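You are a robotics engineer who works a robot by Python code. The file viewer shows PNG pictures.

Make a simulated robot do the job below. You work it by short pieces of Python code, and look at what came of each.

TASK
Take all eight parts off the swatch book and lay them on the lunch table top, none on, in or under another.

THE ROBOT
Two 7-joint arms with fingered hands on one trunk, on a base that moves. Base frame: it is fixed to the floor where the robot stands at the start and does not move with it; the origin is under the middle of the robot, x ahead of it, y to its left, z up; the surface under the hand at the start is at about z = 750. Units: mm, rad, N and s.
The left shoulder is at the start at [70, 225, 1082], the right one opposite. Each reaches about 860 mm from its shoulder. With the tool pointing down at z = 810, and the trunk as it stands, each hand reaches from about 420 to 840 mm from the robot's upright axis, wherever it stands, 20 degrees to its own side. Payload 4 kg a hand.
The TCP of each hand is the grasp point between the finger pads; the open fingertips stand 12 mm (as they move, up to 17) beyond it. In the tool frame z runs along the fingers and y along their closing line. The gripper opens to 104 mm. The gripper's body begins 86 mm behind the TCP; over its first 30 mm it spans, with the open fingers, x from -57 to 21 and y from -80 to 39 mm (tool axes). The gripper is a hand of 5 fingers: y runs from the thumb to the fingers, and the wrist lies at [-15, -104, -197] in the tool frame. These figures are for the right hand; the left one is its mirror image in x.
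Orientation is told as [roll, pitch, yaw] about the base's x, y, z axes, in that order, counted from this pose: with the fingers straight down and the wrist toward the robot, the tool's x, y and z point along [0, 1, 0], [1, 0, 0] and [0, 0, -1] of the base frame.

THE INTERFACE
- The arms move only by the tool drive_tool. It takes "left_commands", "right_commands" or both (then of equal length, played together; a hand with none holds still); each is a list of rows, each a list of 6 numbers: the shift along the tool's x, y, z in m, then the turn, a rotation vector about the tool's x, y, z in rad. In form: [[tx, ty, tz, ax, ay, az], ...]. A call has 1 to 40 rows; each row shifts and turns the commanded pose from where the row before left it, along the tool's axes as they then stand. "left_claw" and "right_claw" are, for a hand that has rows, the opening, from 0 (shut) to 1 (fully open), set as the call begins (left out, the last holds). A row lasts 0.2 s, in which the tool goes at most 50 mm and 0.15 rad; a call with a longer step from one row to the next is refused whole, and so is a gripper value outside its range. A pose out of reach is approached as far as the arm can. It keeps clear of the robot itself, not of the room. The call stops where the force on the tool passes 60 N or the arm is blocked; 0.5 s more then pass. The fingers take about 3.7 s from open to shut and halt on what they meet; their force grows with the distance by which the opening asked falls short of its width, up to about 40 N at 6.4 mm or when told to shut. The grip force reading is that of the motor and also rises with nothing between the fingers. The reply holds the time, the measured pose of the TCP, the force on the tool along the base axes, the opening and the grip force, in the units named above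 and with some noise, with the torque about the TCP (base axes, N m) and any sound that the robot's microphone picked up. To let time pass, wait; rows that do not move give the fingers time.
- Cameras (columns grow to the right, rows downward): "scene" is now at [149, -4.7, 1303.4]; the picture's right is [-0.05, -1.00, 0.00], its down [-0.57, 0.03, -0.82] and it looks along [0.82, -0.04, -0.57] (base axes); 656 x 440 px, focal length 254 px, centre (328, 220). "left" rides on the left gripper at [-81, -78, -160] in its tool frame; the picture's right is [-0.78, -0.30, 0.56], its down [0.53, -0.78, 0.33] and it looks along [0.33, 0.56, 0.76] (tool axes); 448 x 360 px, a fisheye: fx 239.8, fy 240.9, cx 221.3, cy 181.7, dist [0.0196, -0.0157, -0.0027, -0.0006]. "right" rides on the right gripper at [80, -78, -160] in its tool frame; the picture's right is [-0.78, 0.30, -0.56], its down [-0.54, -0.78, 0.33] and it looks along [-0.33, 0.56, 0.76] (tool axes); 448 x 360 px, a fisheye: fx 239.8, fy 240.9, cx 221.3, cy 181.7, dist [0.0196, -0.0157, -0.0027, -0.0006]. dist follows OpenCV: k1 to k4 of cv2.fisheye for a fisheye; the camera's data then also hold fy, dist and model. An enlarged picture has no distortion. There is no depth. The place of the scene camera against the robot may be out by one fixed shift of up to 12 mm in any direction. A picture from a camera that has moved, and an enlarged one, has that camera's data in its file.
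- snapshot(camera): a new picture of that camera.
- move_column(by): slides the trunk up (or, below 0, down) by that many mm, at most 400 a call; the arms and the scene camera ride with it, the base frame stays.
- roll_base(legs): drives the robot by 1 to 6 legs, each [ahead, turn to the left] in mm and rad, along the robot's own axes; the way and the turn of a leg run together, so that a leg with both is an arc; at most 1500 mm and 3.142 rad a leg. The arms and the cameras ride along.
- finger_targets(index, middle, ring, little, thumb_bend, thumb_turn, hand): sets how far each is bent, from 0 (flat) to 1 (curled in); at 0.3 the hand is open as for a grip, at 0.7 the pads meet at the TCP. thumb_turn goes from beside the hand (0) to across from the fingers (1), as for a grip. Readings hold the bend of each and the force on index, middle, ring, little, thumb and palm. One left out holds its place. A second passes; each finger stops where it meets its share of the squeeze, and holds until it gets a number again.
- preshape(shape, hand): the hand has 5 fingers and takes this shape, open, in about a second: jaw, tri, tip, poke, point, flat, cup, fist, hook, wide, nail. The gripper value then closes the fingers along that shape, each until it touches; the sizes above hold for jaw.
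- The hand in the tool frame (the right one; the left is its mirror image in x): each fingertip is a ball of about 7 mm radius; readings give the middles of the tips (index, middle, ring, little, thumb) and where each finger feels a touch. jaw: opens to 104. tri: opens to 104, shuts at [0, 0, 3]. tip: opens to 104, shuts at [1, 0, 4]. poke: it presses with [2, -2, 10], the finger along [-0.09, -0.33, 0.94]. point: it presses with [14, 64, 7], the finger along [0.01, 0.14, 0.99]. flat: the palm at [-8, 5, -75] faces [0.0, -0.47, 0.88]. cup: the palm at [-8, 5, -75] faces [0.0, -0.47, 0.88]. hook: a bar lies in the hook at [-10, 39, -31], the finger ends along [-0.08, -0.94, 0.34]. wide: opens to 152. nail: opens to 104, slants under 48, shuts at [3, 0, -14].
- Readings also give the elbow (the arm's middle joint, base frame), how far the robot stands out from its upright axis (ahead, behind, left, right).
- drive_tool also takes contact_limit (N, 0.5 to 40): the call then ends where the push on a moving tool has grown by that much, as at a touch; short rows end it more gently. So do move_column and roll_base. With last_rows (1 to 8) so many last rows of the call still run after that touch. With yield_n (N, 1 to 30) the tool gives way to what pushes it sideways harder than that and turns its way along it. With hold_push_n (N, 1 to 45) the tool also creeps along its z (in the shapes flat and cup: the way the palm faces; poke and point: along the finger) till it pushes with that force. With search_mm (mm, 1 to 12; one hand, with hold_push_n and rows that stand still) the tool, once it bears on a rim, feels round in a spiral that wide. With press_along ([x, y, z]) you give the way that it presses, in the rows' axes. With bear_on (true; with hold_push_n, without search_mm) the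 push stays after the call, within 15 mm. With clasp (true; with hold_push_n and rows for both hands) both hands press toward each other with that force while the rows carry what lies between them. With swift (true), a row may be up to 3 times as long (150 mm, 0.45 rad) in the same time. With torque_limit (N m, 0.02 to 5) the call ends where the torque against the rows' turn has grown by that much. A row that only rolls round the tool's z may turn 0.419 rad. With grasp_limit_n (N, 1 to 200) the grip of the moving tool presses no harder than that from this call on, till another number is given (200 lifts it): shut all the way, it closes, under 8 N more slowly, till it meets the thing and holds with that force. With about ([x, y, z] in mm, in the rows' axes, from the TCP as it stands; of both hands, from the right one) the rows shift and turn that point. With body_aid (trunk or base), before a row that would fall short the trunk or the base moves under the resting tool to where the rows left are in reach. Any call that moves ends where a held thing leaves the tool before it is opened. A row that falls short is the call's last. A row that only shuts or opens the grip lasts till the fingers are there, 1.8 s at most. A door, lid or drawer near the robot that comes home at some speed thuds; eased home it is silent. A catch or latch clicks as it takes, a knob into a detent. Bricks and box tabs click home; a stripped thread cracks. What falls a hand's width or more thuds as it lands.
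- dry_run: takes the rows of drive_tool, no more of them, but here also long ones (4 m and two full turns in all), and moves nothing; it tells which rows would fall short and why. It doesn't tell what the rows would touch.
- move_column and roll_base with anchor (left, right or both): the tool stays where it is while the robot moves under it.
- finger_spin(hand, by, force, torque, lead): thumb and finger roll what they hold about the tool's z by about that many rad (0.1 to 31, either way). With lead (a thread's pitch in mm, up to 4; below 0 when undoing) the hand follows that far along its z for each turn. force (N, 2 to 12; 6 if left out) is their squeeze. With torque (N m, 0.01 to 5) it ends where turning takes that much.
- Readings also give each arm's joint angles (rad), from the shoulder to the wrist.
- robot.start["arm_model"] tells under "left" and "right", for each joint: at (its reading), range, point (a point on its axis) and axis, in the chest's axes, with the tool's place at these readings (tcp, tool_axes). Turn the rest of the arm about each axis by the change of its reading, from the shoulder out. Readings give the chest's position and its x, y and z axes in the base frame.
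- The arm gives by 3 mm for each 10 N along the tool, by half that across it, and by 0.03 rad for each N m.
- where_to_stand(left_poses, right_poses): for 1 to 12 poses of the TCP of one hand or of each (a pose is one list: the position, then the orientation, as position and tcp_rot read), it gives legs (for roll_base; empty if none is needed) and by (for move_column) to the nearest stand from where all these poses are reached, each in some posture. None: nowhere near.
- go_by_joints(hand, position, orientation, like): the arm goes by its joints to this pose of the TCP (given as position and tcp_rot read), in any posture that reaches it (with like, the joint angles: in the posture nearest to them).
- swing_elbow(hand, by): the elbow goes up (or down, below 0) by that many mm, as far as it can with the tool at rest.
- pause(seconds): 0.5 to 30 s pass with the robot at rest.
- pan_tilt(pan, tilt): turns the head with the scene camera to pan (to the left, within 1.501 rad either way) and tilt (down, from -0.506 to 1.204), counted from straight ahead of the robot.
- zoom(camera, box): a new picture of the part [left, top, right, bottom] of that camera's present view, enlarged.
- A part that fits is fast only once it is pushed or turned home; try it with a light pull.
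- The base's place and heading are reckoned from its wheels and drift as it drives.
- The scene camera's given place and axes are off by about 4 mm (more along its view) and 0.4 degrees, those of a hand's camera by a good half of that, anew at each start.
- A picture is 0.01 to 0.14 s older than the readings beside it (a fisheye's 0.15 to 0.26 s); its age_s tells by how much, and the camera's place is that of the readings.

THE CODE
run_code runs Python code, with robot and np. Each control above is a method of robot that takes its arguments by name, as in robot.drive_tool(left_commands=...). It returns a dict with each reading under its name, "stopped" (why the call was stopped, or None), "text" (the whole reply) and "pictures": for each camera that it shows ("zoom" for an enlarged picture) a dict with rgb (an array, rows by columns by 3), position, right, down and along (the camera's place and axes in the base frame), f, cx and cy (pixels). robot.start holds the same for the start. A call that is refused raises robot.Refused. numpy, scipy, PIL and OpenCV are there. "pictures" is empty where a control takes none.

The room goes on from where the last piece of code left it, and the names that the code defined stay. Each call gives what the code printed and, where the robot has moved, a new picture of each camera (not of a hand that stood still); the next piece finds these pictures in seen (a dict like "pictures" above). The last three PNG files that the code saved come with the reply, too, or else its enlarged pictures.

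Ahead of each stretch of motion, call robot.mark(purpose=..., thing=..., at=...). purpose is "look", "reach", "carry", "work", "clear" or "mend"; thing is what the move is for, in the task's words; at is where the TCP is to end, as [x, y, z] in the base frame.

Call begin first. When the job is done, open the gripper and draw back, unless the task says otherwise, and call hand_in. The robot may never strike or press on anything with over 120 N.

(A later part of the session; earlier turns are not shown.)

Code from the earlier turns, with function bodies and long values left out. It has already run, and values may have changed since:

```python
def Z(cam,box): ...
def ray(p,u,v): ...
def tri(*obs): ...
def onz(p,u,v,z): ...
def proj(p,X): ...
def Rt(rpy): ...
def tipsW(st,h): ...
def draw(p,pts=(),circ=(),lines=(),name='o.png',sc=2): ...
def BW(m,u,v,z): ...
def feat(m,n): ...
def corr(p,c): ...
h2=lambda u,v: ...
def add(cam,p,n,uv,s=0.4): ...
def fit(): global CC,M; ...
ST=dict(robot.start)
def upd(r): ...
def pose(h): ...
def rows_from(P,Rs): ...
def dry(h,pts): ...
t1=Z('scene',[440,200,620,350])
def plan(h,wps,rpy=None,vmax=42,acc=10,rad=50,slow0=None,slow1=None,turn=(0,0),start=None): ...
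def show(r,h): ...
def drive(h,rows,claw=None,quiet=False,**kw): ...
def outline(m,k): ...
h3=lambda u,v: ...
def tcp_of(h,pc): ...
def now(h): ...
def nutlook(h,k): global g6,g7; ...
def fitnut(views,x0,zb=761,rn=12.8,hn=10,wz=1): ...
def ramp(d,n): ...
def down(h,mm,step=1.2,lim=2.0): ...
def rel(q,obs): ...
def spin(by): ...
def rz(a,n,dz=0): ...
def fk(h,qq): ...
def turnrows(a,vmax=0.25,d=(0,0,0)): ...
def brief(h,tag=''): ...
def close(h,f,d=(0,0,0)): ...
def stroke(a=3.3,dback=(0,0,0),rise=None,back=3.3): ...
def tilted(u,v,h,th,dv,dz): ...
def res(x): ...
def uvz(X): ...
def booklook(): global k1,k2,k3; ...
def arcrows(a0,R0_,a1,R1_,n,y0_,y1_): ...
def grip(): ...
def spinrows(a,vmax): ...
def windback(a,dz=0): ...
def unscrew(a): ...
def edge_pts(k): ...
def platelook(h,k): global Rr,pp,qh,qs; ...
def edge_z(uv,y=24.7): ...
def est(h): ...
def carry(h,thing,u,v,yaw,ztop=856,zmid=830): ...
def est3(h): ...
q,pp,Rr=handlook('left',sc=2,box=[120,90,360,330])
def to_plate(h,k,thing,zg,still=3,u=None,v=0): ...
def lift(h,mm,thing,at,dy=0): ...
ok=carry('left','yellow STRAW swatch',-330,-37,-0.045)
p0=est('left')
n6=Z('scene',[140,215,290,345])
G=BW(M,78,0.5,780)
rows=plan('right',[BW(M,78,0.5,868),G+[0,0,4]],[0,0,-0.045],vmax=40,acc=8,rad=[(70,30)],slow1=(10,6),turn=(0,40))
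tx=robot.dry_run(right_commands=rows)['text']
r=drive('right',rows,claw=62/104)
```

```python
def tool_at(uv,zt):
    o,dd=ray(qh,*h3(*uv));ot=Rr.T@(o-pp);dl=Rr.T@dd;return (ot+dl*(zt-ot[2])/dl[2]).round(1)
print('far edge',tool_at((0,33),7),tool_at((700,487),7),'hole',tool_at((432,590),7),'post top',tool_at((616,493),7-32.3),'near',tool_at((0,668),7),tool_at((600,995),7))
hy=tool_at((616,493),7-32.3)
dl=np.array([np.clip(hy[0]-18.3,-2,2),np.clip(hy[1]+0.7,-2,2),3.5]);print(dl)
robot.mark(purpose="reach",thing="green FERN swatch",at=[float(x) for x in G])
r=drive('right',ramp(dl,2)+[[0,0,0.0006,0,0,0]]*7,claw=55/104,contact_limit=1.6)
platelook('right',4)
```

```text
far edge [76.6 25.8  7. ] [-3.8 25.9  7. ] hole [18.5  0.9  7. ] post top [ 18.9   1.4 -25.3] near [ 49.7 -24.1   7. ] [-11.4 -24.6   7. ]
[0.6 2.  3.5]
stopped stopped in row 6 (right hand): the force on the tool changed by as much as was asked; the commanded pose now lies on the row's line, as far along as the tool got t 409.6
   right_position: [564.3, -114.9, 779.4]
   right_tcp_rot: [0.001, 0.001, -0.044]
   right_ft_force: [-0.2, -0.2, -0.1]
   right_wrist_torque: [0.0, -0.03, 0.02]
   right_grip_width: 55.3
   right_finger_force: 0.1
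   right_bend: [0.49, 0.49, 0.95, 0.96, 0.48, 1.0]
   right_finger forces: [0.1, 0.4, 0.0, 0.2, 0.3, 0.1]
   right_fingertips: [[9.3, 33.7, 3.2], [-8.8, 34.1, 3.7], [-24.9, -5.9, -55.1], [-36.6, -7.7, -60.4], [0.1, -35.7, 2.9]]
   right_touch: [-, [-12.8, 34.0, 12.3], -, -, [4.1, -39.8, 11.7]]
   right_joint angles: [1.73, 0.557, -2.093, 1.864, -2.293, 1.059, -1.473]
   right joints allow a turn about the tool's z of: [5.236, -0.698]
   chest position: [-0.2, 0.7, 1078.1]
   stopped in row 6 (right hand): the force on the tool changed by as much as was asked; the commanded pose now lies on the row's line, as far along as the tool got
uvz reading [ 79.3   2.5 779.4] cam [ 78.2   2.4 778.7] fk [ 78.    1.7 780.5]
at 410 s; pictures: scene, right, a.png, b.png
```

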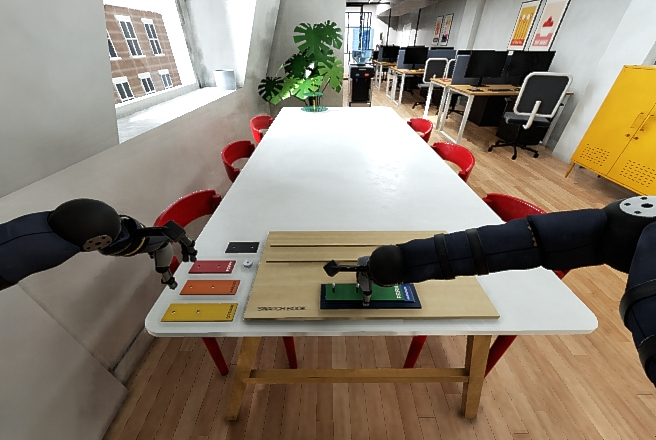

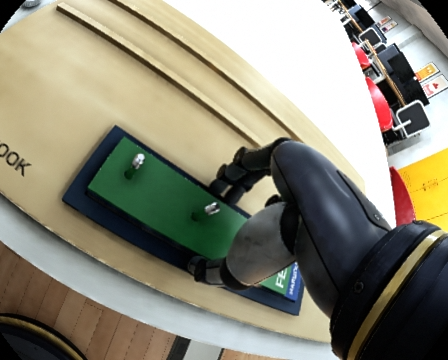

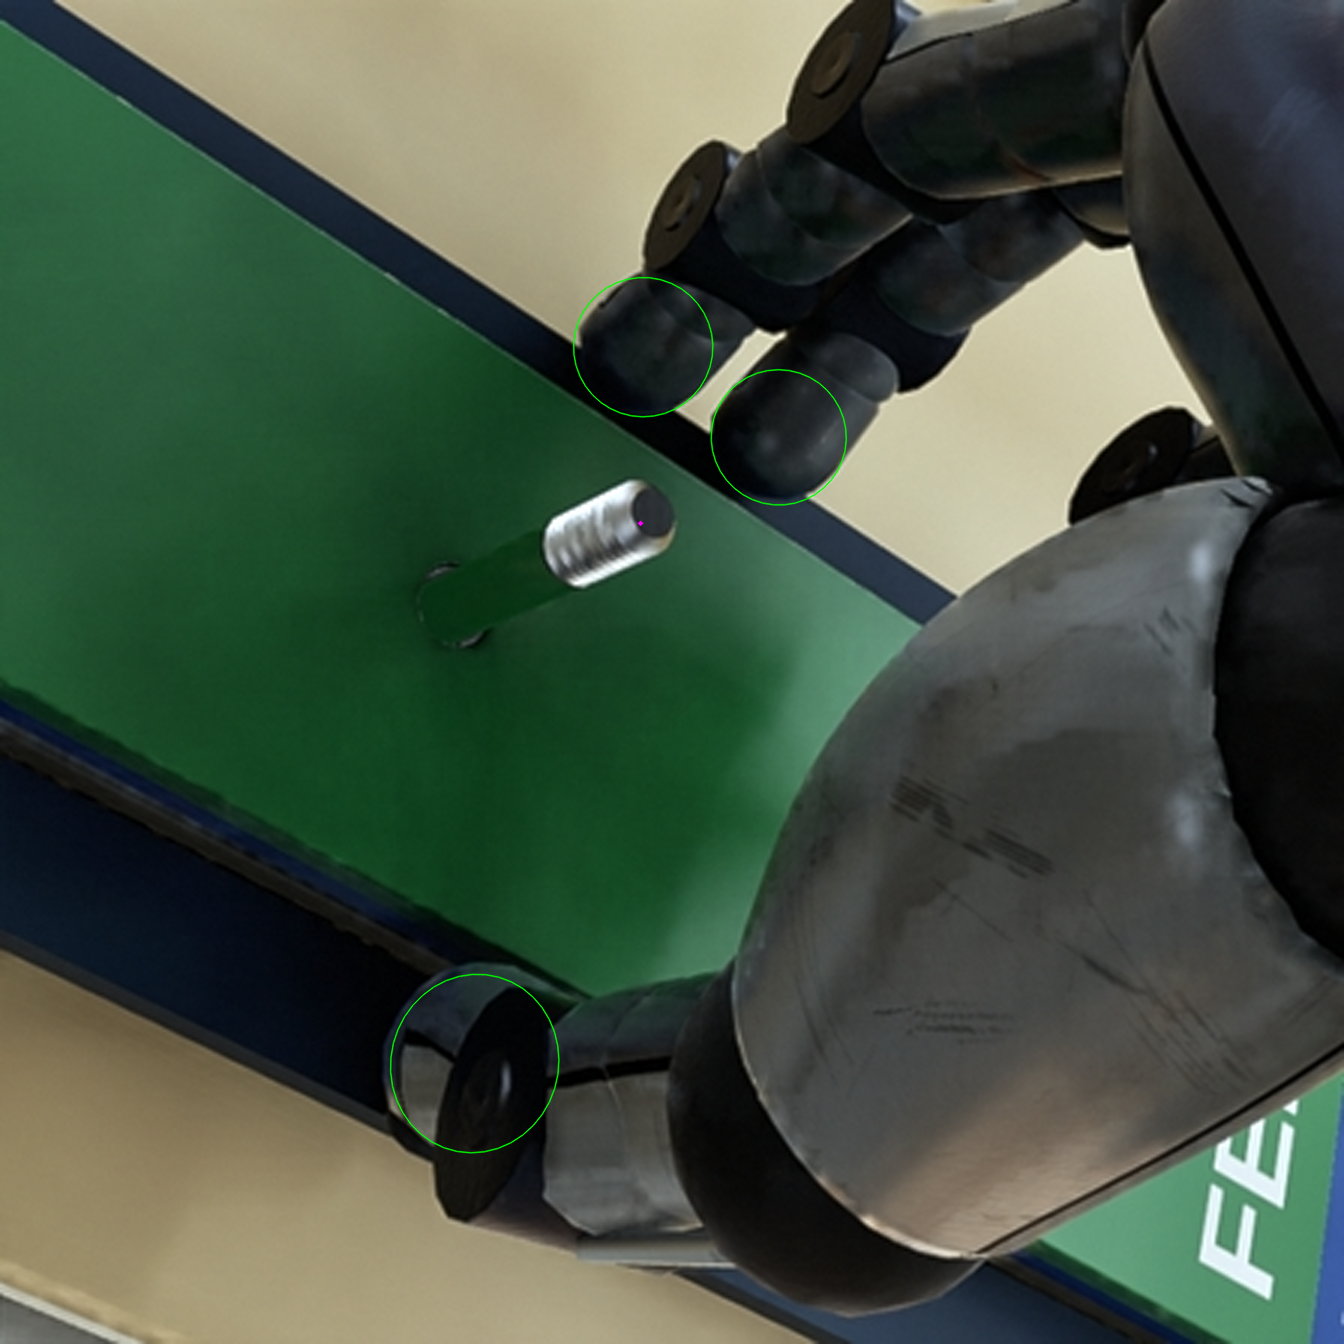

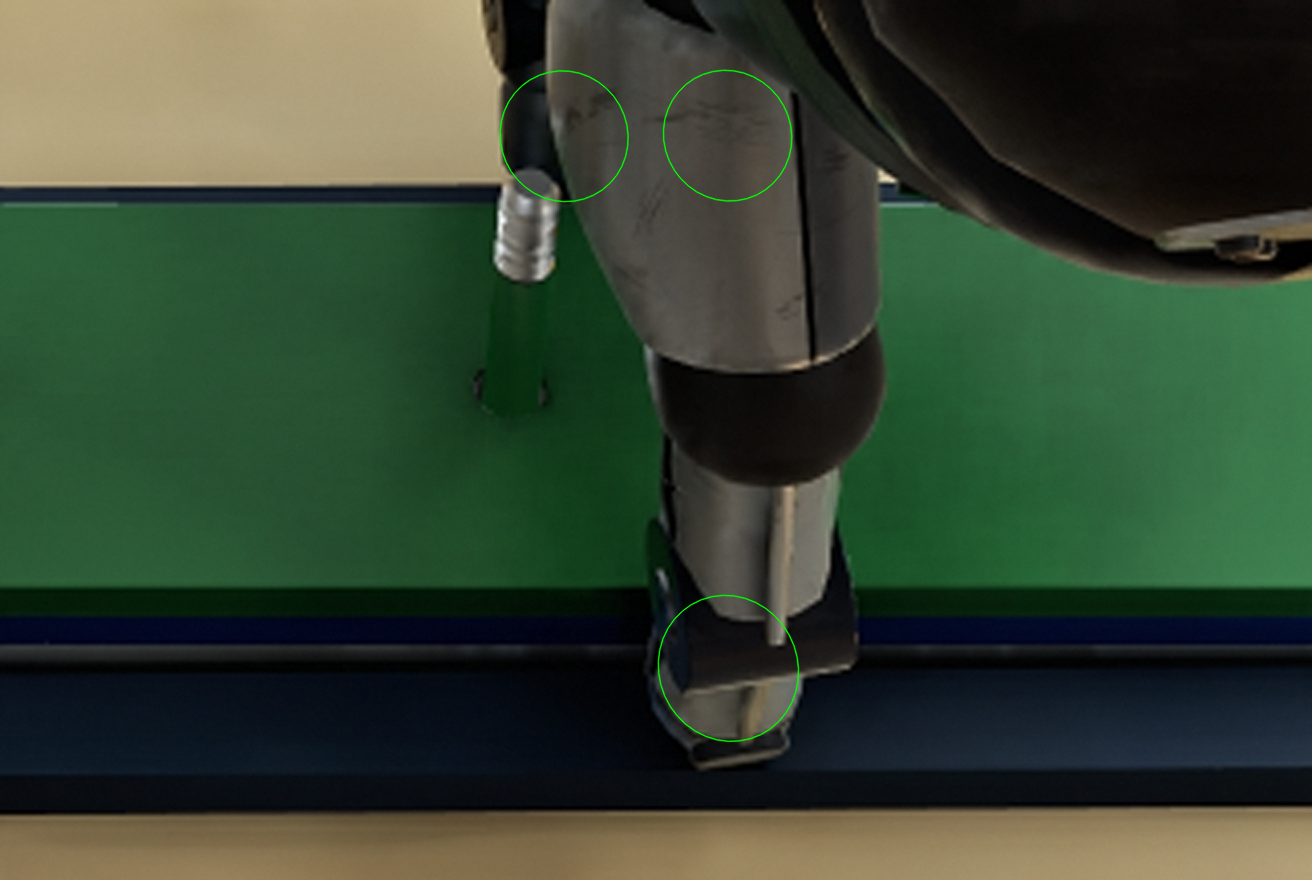

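```python
print('far edge',tool_at((0,20),.6),tool_at((700,478),.6),'hole',tool_at((455,605),.6),'post top',tool_at((651,510),.6-32.3),'near',tool_at((0,678),.6),tool_at((570,990),.6))
hy=tool_at((651,510),.6-32.3)
robot.mark(purpose="reach",thing="green FERN swatch",at=[float(x) for x in G])
r=close('right',6,(0,np.clip(hy[1]+0.6,-1,1),-0.7))
show(r,'right');platelook('right',4)
```

```text
far edge [77.3 23.   0.6] [-0.4 22.8  0.6] hole [18.2 -2.1  0.6] post top [ 18.5  -1.9 -31.7] near [ 50.4 -26.8   0.6] [ -5.  -27.4   0.6]
stopped None t 411.1
   right_position: [563.7, -113.0, 781.2]
   right_tcp_rot: [0.001, 0.001, -0.044]
   right_ft_force: [0.2, -0.2, -0.7]
   right_mean force: [0.02, -0.24, -0.01]
   right_wrist_torque: [0.01, -0.05, 0.03]
   right_grip_width: 45.5
   right_finger_force: 6.3
   right_bend: [0.53, 0.53, 1.0, 1.0, 0.53, 1.0]
   right_finger forces: [3.3, 2.5, 0.0, 0.0, 5.7, 0.1]
   right_fingertips: [[9.2, 29.1, 3.9], [-9.3, 28.9, 3.8], [-24.0, -6.2, -62.5], [-36.0, -8.4, -67.6], [-0.1, -32.3, 3.2]]
   right_touch: [[8.7, 24.9, 3.8], [-9.3, 23.2, 3.6], -, -, [0.2, -26.5, 2.3]]
   right_joint angles: [1.731, 0.559, -2.091, 1.869, -2.293, 1.063, -1.471]
   right joints allow a turn about the tool's z of: [5.236, -0.698]
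   chest position: [-0.1, 0.7, 1078.2]
uvz reading [ 77.4   1.8 781.2] cam [ 78.7   1.9 780.3] fk [ 78.    0.8 781.6]
at 411 s; pictures: scene, right, a.png, b.png
```

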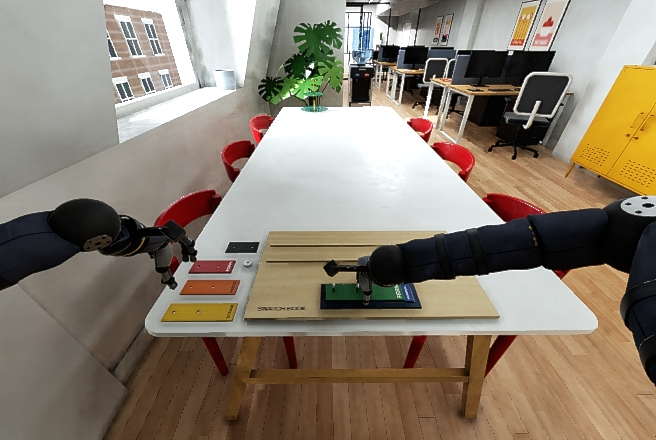

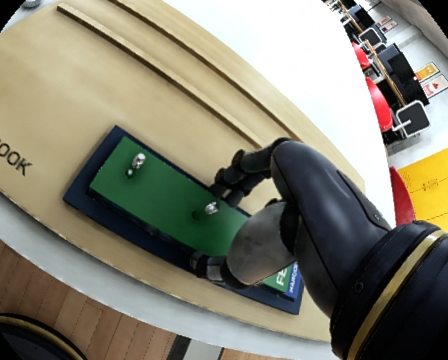

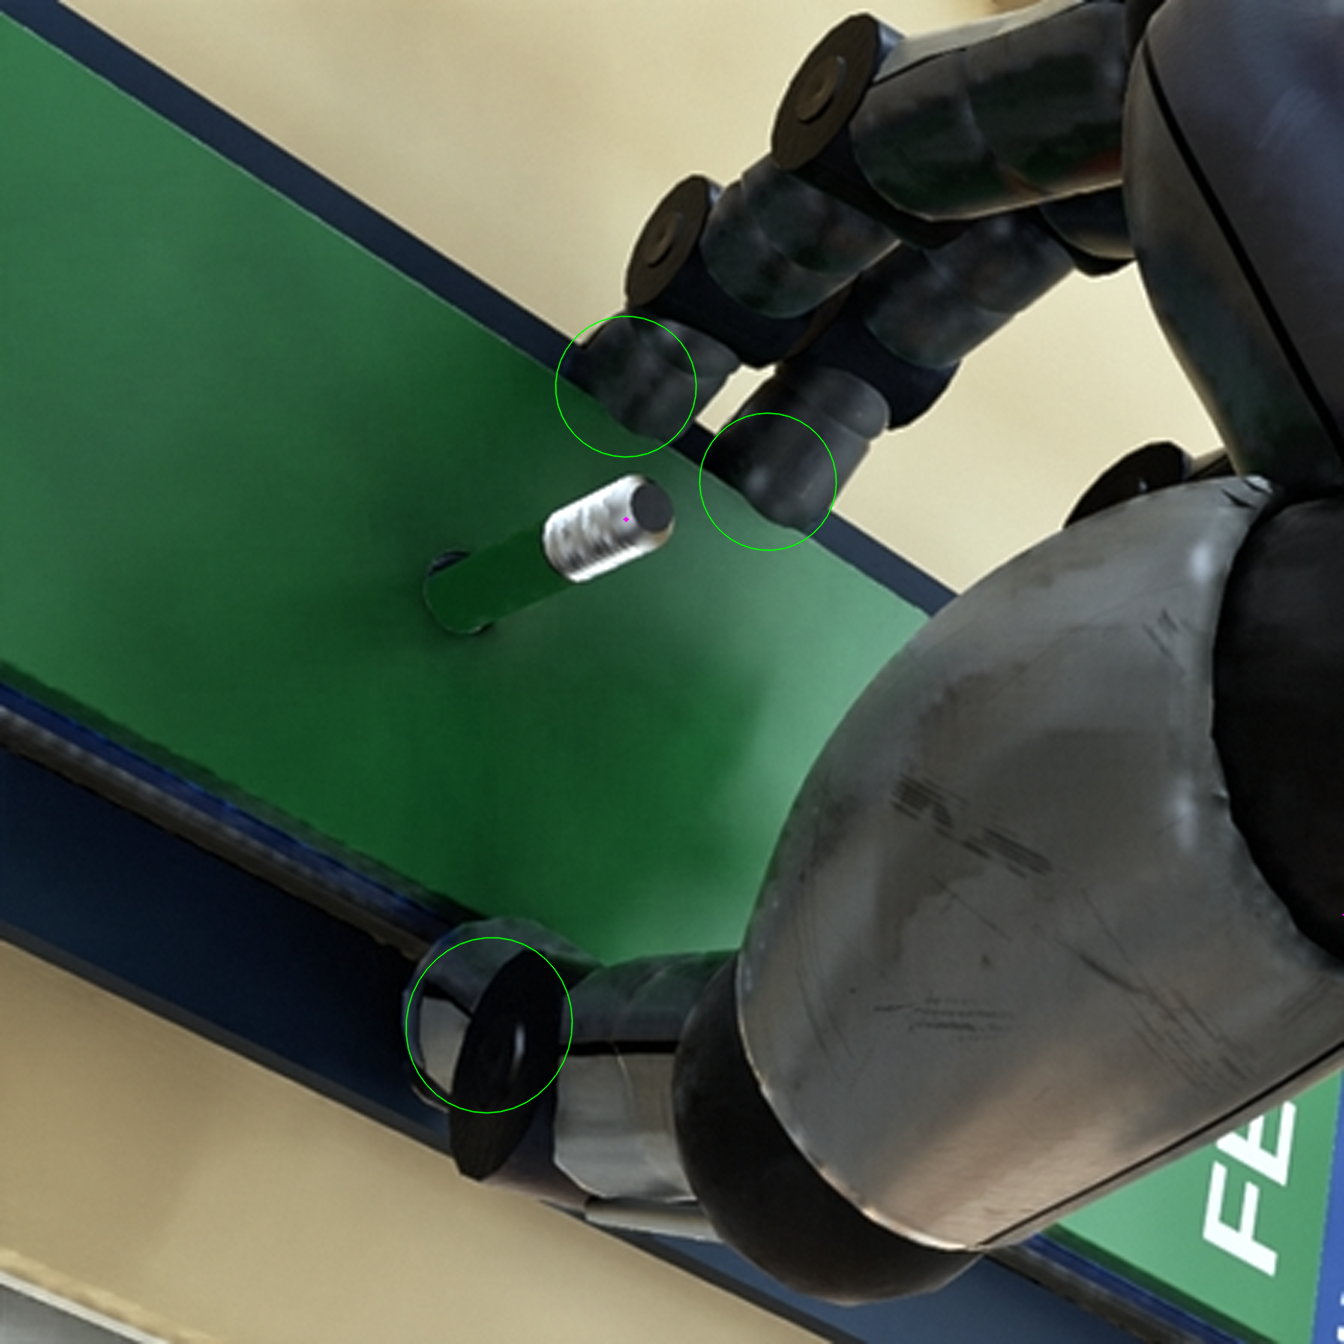

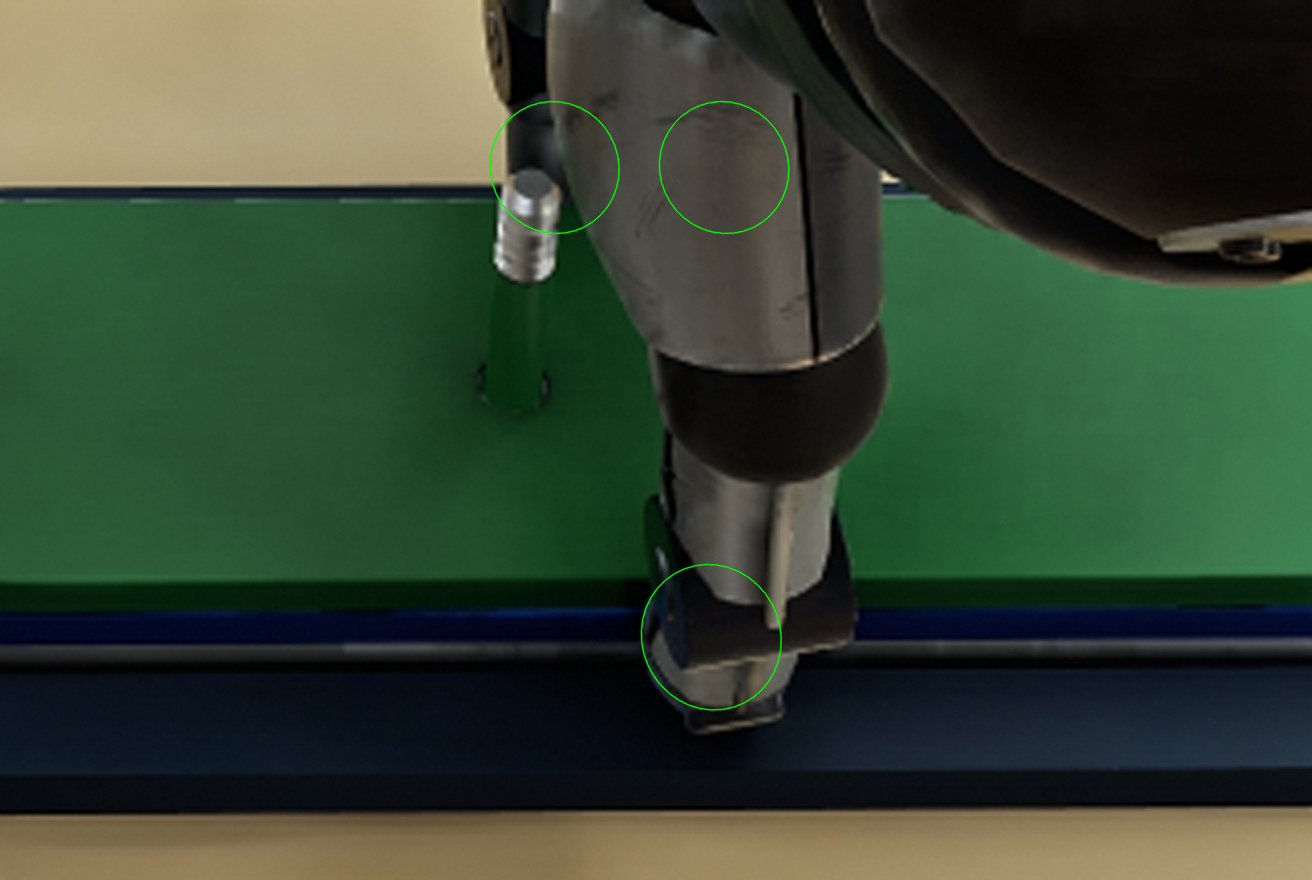

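```python
lift('right',46,'green FERN swatch',(590,-600,762),-0.4)
```

```text
lift None t 414.6 [562.9, -114.1, 827.8] [0.001, 0.001, -0.044] F [0.6, -0.1, -1.0] w 45.6 ff [3.1, 2.8, 0.0, 0.1, 5.8, 0.1]
at 415 s; pictures: scene, right, b.png, a.png
```

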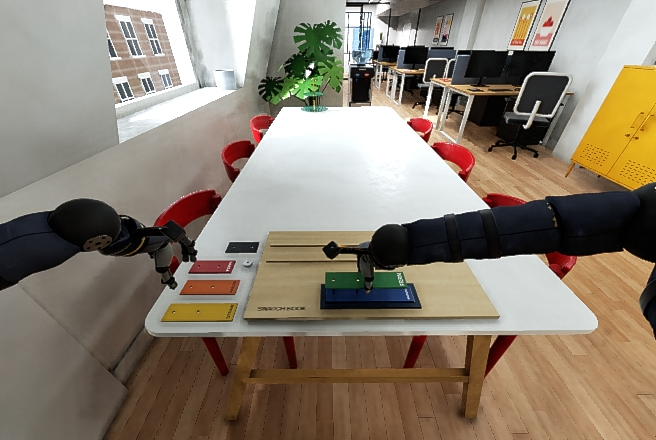

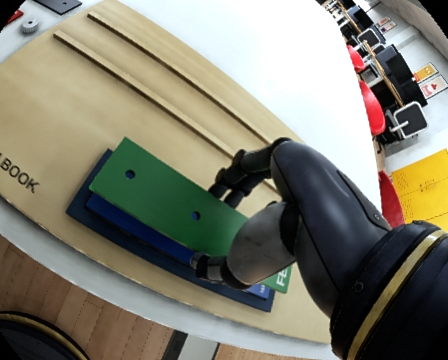

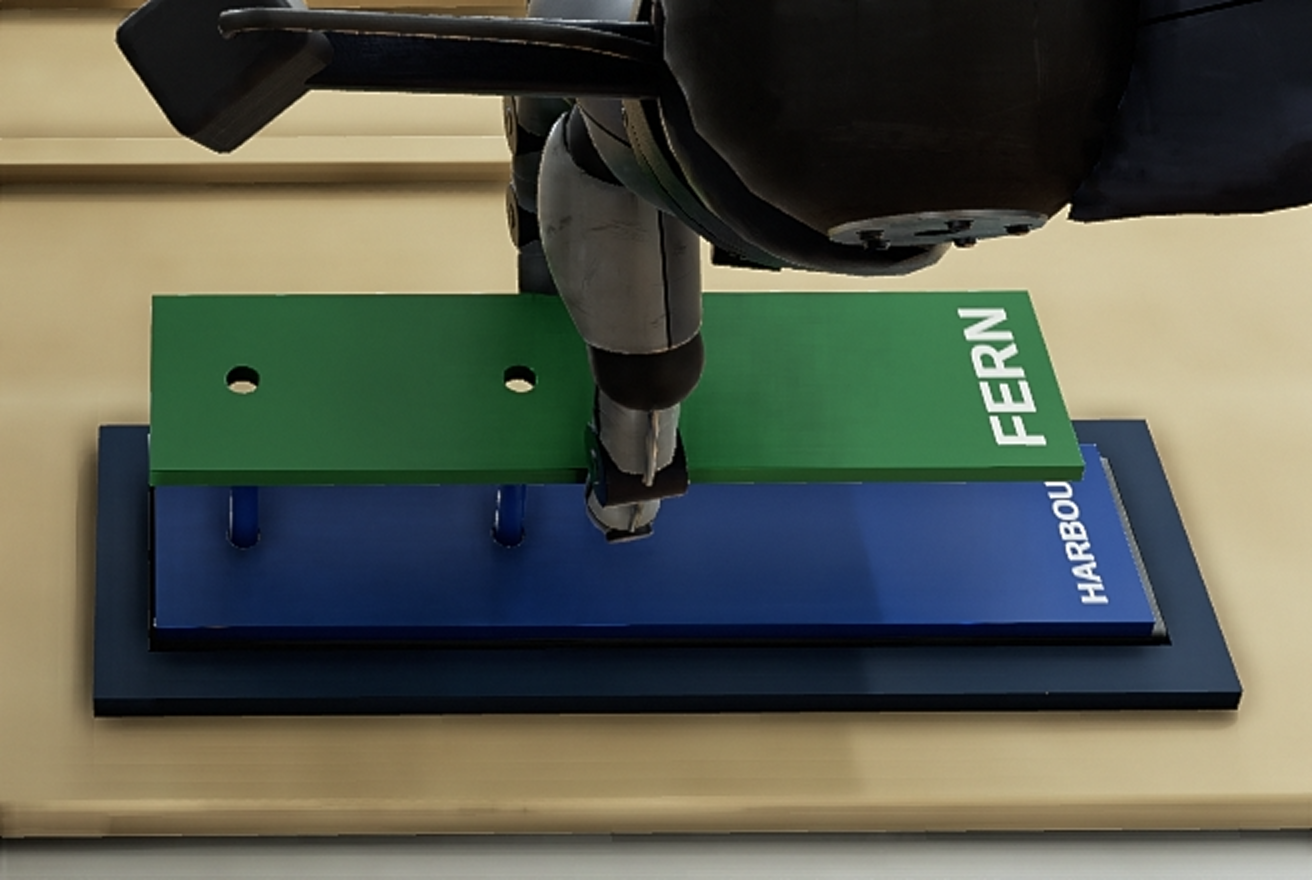

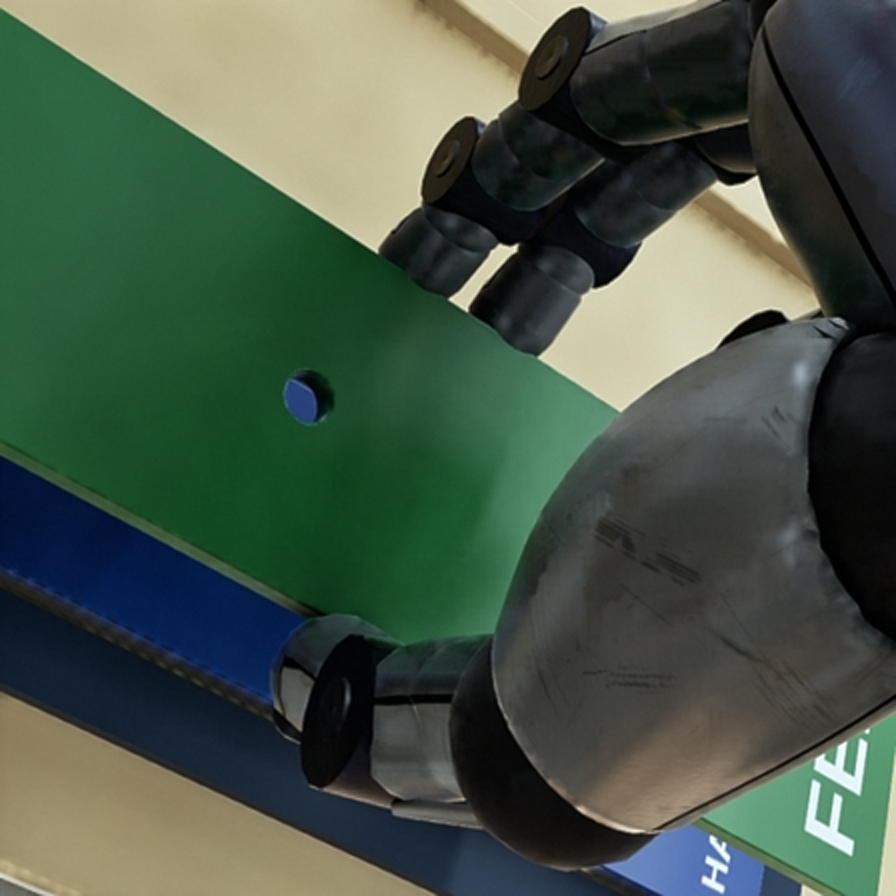

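```python
qq=corr(t1,CC['scene']);print('table edge',[uvz(onz(qq,u,v,750)) for u,v in [(380,198),(470,290),(515,340),(300,388),(480,385)]],'nut',uvz((722.5,-492,760)))
for u,v,yaw in [(572,45,-1.615),(572,40,-1.55),(572,45,-1.45)]:
    try:
        ok=carry('right','green FERN swatch',u,v,yaw);break
    except AssertionError: print('not in reach')
n6=Z('scene',[430,215,620,345]);draw(n6,name='c.png',sc=1)
```

```text
table edge [array([645.3, 111.9, 750. ]), array([645.9,  -0.9, 750. ]), array([642.8, -51.4, 750. ]), array([435.2, -92.9, 750. ]), array([580.2, -91.4, 750. ])] nut [448.8 177.6 760. ]
[ 584. -609.  767.] 22 every row is in reach
carry None t 419.4 [583.7, -607.3, 767.3] [0.0, -0.001, -1.615] F [-0.4, 0.2, 0.1] w 45.7 ff [3.1, 2.5, 0.0, 0.0, 5.5, 0.0]
down stopped in row 8 (right hand): the force on the tool changed by as much as was asked; the commanded pose now lies on the row's line, as far along as the tool got t 421.4 [584.7, -609.3, 762.9] [0.0, -0.001, -1.614] F [0.1, 0.1, 1.2] w 45.7 ff [3.2, 2.6, 0.0, 0.0, 6.8, 0.0]
at 421 s; pictures: scene, right, c.png
```

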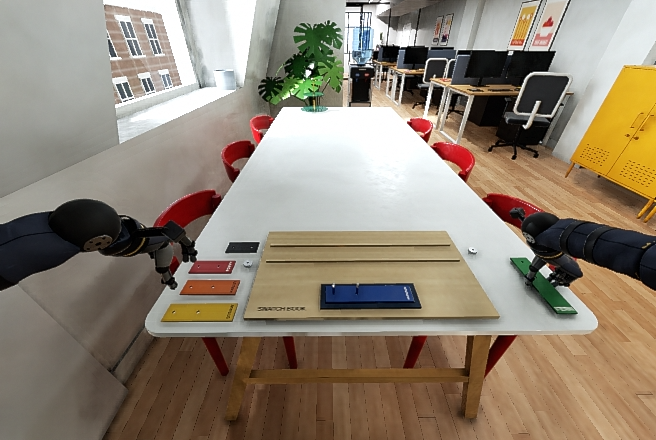

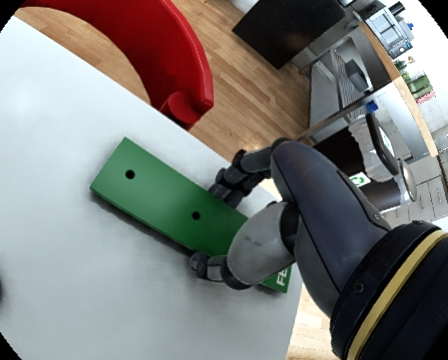

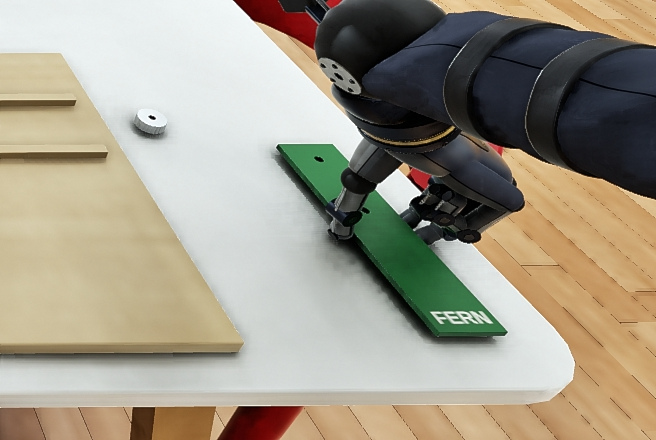

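```python
h='right';p0=est(h);G=BW(M,90.5,0.8,779.5)
rows=[[0]*6]*3+plan(h,[(p0[0],p0[1],825),BW(M,90.5,0.8,868),G+[0,0,4]],[0,0,-0.045],vmax=40,acc=8,rad=[(45,70),(70,30)],slow0=(6,6),slow1=(10,6),turn=(30,70),start=(p0,pose(h)[1]))
tx=robot.dry_run(right_commands=rows)['text'];print(len(rows),tx.split('\n')[0]);assert 'every row' in tx
robot.mark(purpose="reach",thing="blue HARBOUR swatch",at=[float(x) for x in G])
r=drive(h,rows,claw=62/104,quiet=True);brief(h)
dl=pose(h)[1].T@(G+[0,0,1.5]-est3(h));print(dl);assert np.abs(dl).max()<5.5 and not r['stopped']
r=drive(h,ramp(dl,2)+[[0,0,0.0006,0,0,0]]*7,claw=55/104,contact_limit=2.5)
platelook('right',5)
```

```text
27 every row is in reach
 None t 428.1 [561.7, -124.0, 782.1] [-0.001, -0.003, -0.049] F [-0.4, -0.2, -0.3] w 61.3 ff [0.0, 0.0, 0.0, 0.0, 0.0, 0.0]
[-0.72200362  0.20479107  0.17315861]
stopped stopped in row 8 (right hand): the force on the tool changed by as much as was asked; the commanded pose now lies on the row's line, as far along as the tool got t 430.3
   right_position: [563.0, -126.0, 779.3]
   right_tcp_rot: [-0.001, -0.003, -0.049]
   right_ft_force: [0.0, 0.2, 0.8]
   right_wrist_torque: [0.0, 0.03, -0.03]
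   right_grip_width: 54.8
   right_finger_force: 0.0
   right_bend: [0.49, 0.49, 0.95, 0.96, 0.49, 1.0]
   right_finger forces: [0.1, 0.1, 0.1, 0.0, 0.5, 0.1]
   right_fingertips: [[8.0, 34.1, 4.8], [-9.6, 34.4, 3.7], [-25.7, -7.5, -56.3], [-36.9, -7.2, -62.1], [-0.1, -36.1, 3.3]]
   right_touch: [-, -, -, -, [1.6, -38.4, 12.2]]
   right_joint angles: [1.7, 0.604, -2.058, 1.883, -2.316, 1.08, -1.504]
   right joints allow a turn about the tool's z of: [5.236, -0.698]
   chest position: [-0.2, 0.7, 1078.6]
   stopped in row 8 (right hand): the force on the tool changed by as much as was asked; the commanded pose now lies on the row's line, as far along as the tool got
uvz reading [ 90.4   1.7 779.3] cam [ 90.7   0.  780. ] fk [ 89.8  -0.  780.2]
at 430 s; pictures: scene, right, a.png, b.png
```

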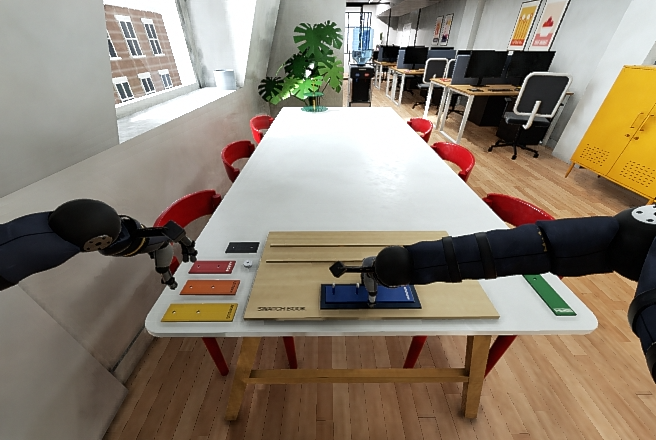

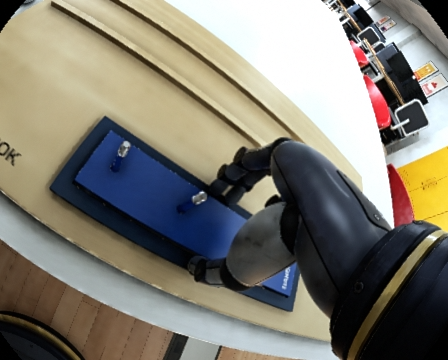

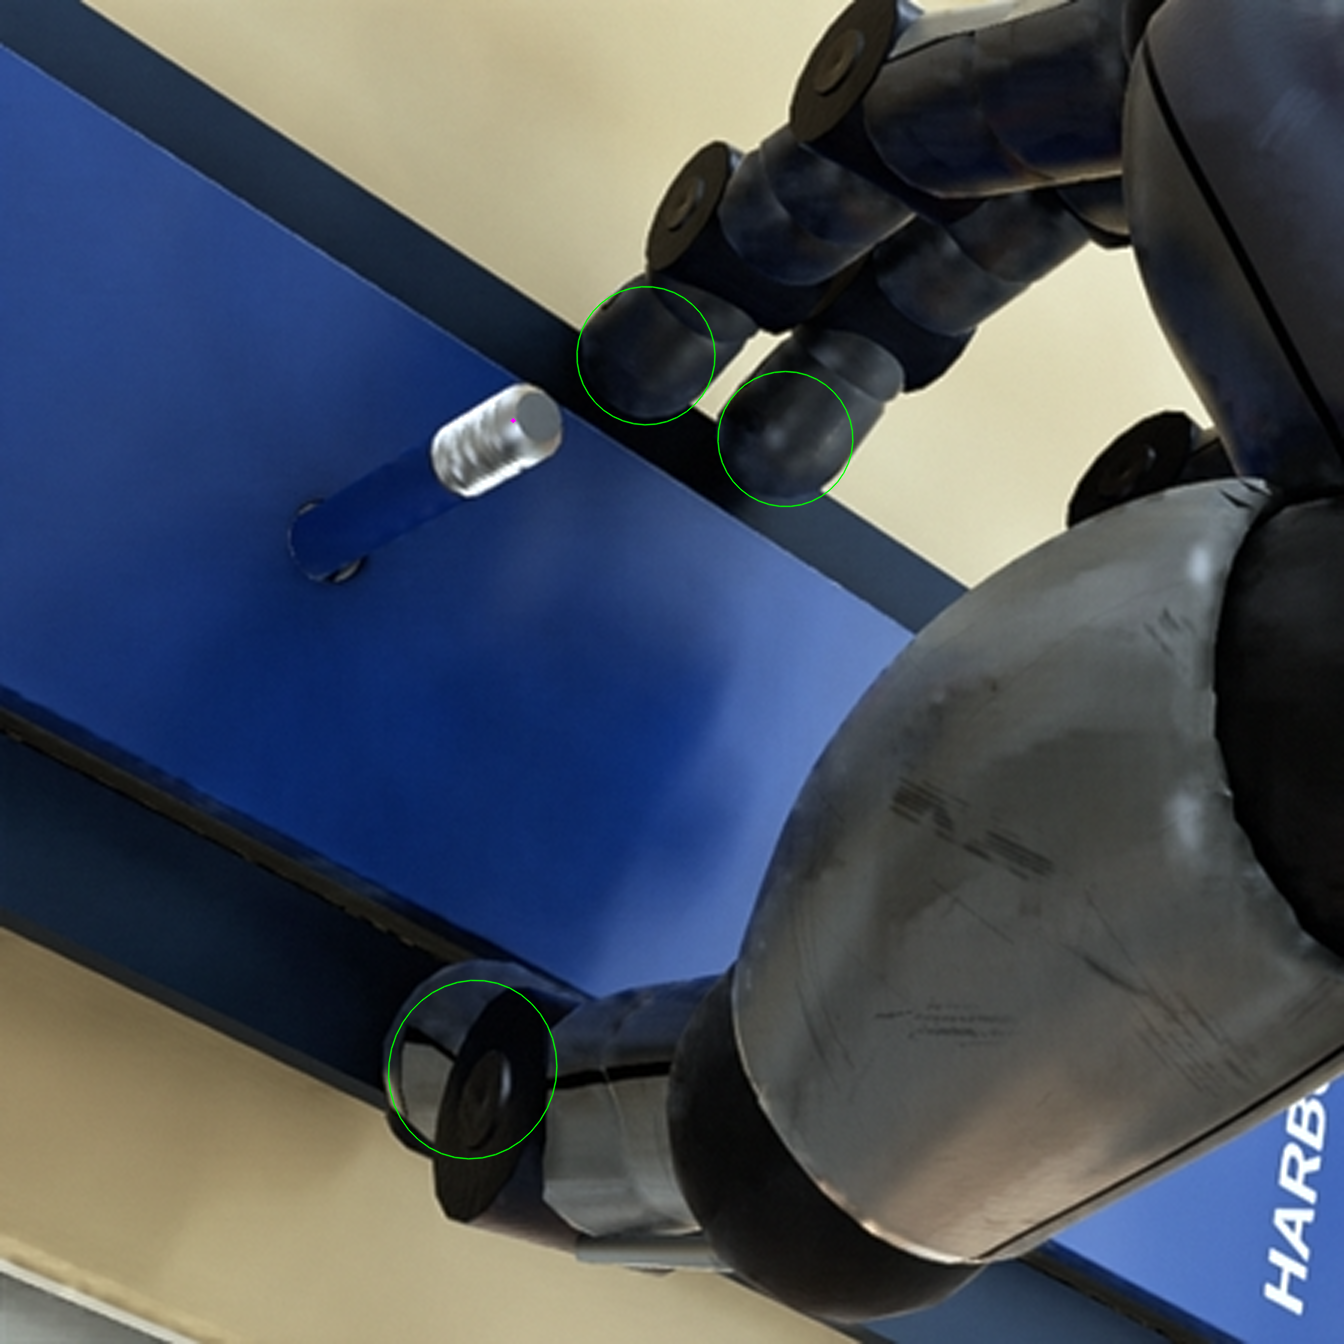

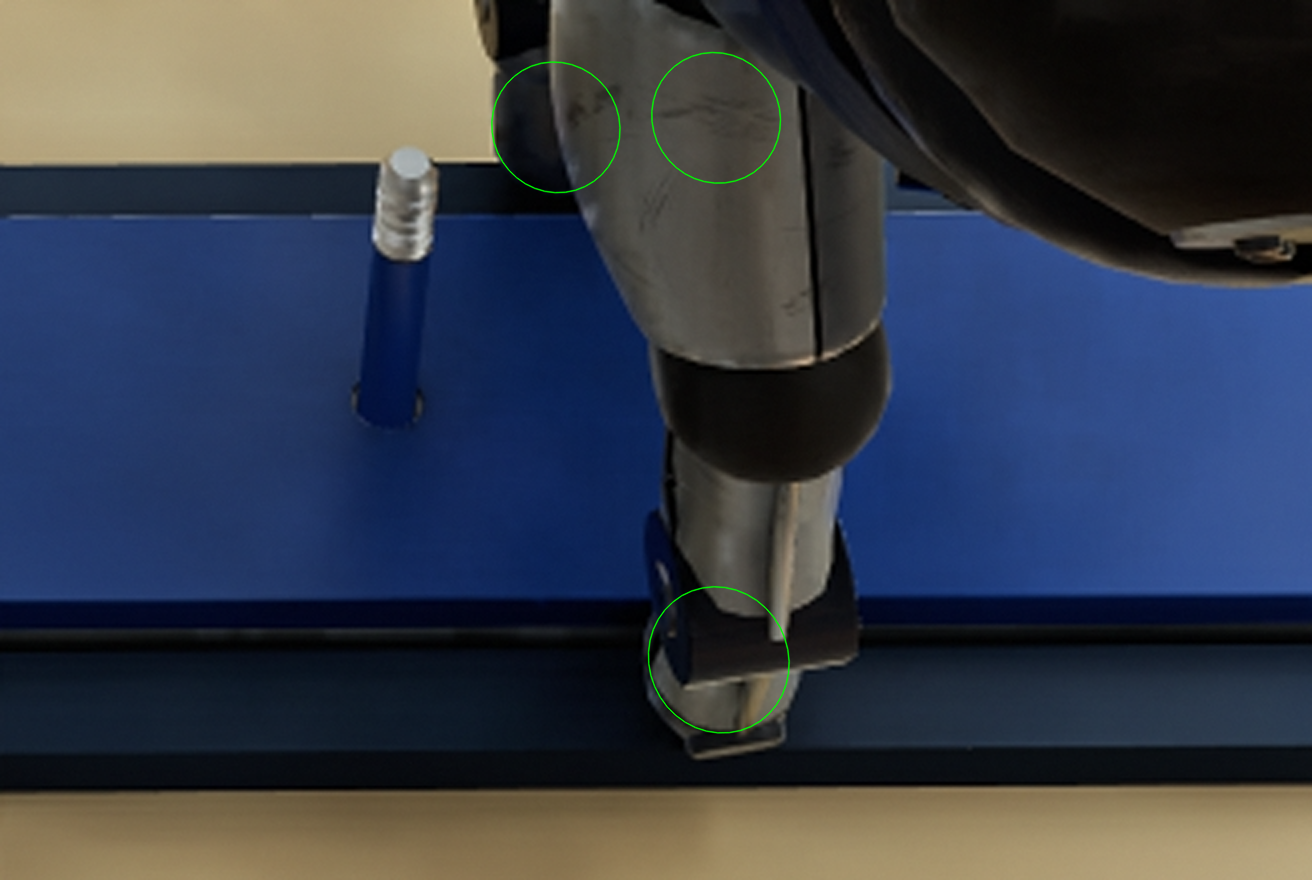

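```python
print('far edge',tool_at((0,45),5.6),tool_at((700,495),5.6),'hole',tool_at((328,541),5.6),'post top',tool_at((537,416),-31.7))
hy=tool_at((537,416),-31.7);dy=float(np.clip(hy[1]+0.6,-0.6,0.6))
robot.mark(purpose="reach",thing="blue HARBOUR swatch",at=[float(x) for x in G])
r=drive('right',[[0,0.0002,-0.0001,0,0,0],[0,0,0.0002,0,0,0],[0,(dy-0.2)/1000,0.0005,0,0,0],[0,0,0.0004,0,0,0]]+[[0]*6]*3,claw=0,grasp_limit_n=5)
platelook('right',5)
```

```text
far edge [76.1 23.9  5.6] [-3.5 24.2  5.6] hole [29.8 -0.8  5.6] post top [ 30.1  -0.3 -31.7]
stopped None t 432.5
   right_position: [562.3, -126.5, 779.8]
   right_tcp_rot: [-0.002, -0.006, -0.049]
   right_ft_force: [1.5, -0.1, 4.5]
   right_mean force: [1.2, -0.82, 3.62]
   right_wrist_torque: [0.01, 0.04, 0.0]
   right_grip_width: 44.9
   right_finger_force: 5.1
   right_bend: [0.53, 0.54, 1.0, 1.0, 0.53, 1.0]
   right_finger forces: [3.4, 2.4, 0.0, 0.0, 6.4, 0.0]
   right_fingertips: [[9.4, 29.1, 4.2], [-9.5, 29.2, 3.8], [-25.3, -5.5, -64.2], [-37.2, -5.8, -68.6], [0.4, -30.8, 2.9]]
   right_touch: [[9.3, 23.7, 5.7], [-8.9, 24.0, 5.9], -, -, [0.8, -28.0, 6.7]]
   right_joint angles: [1.7, 0.606, -2.058, 1.883, -2.32, 1.079, -1.504]
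   right joints allow a turn about the tool's z of: [5.236, -0.698]
   chest position: [-0.4, 0.7, 1078.7]
uvz reading [ 91.    1.  779.8] cam [ 90.9   1.5 780.8] fk [9.050e+01 7.000e-01 7.807e+02]
at 433 s; pictures: scene, right, a.png, b.png
```

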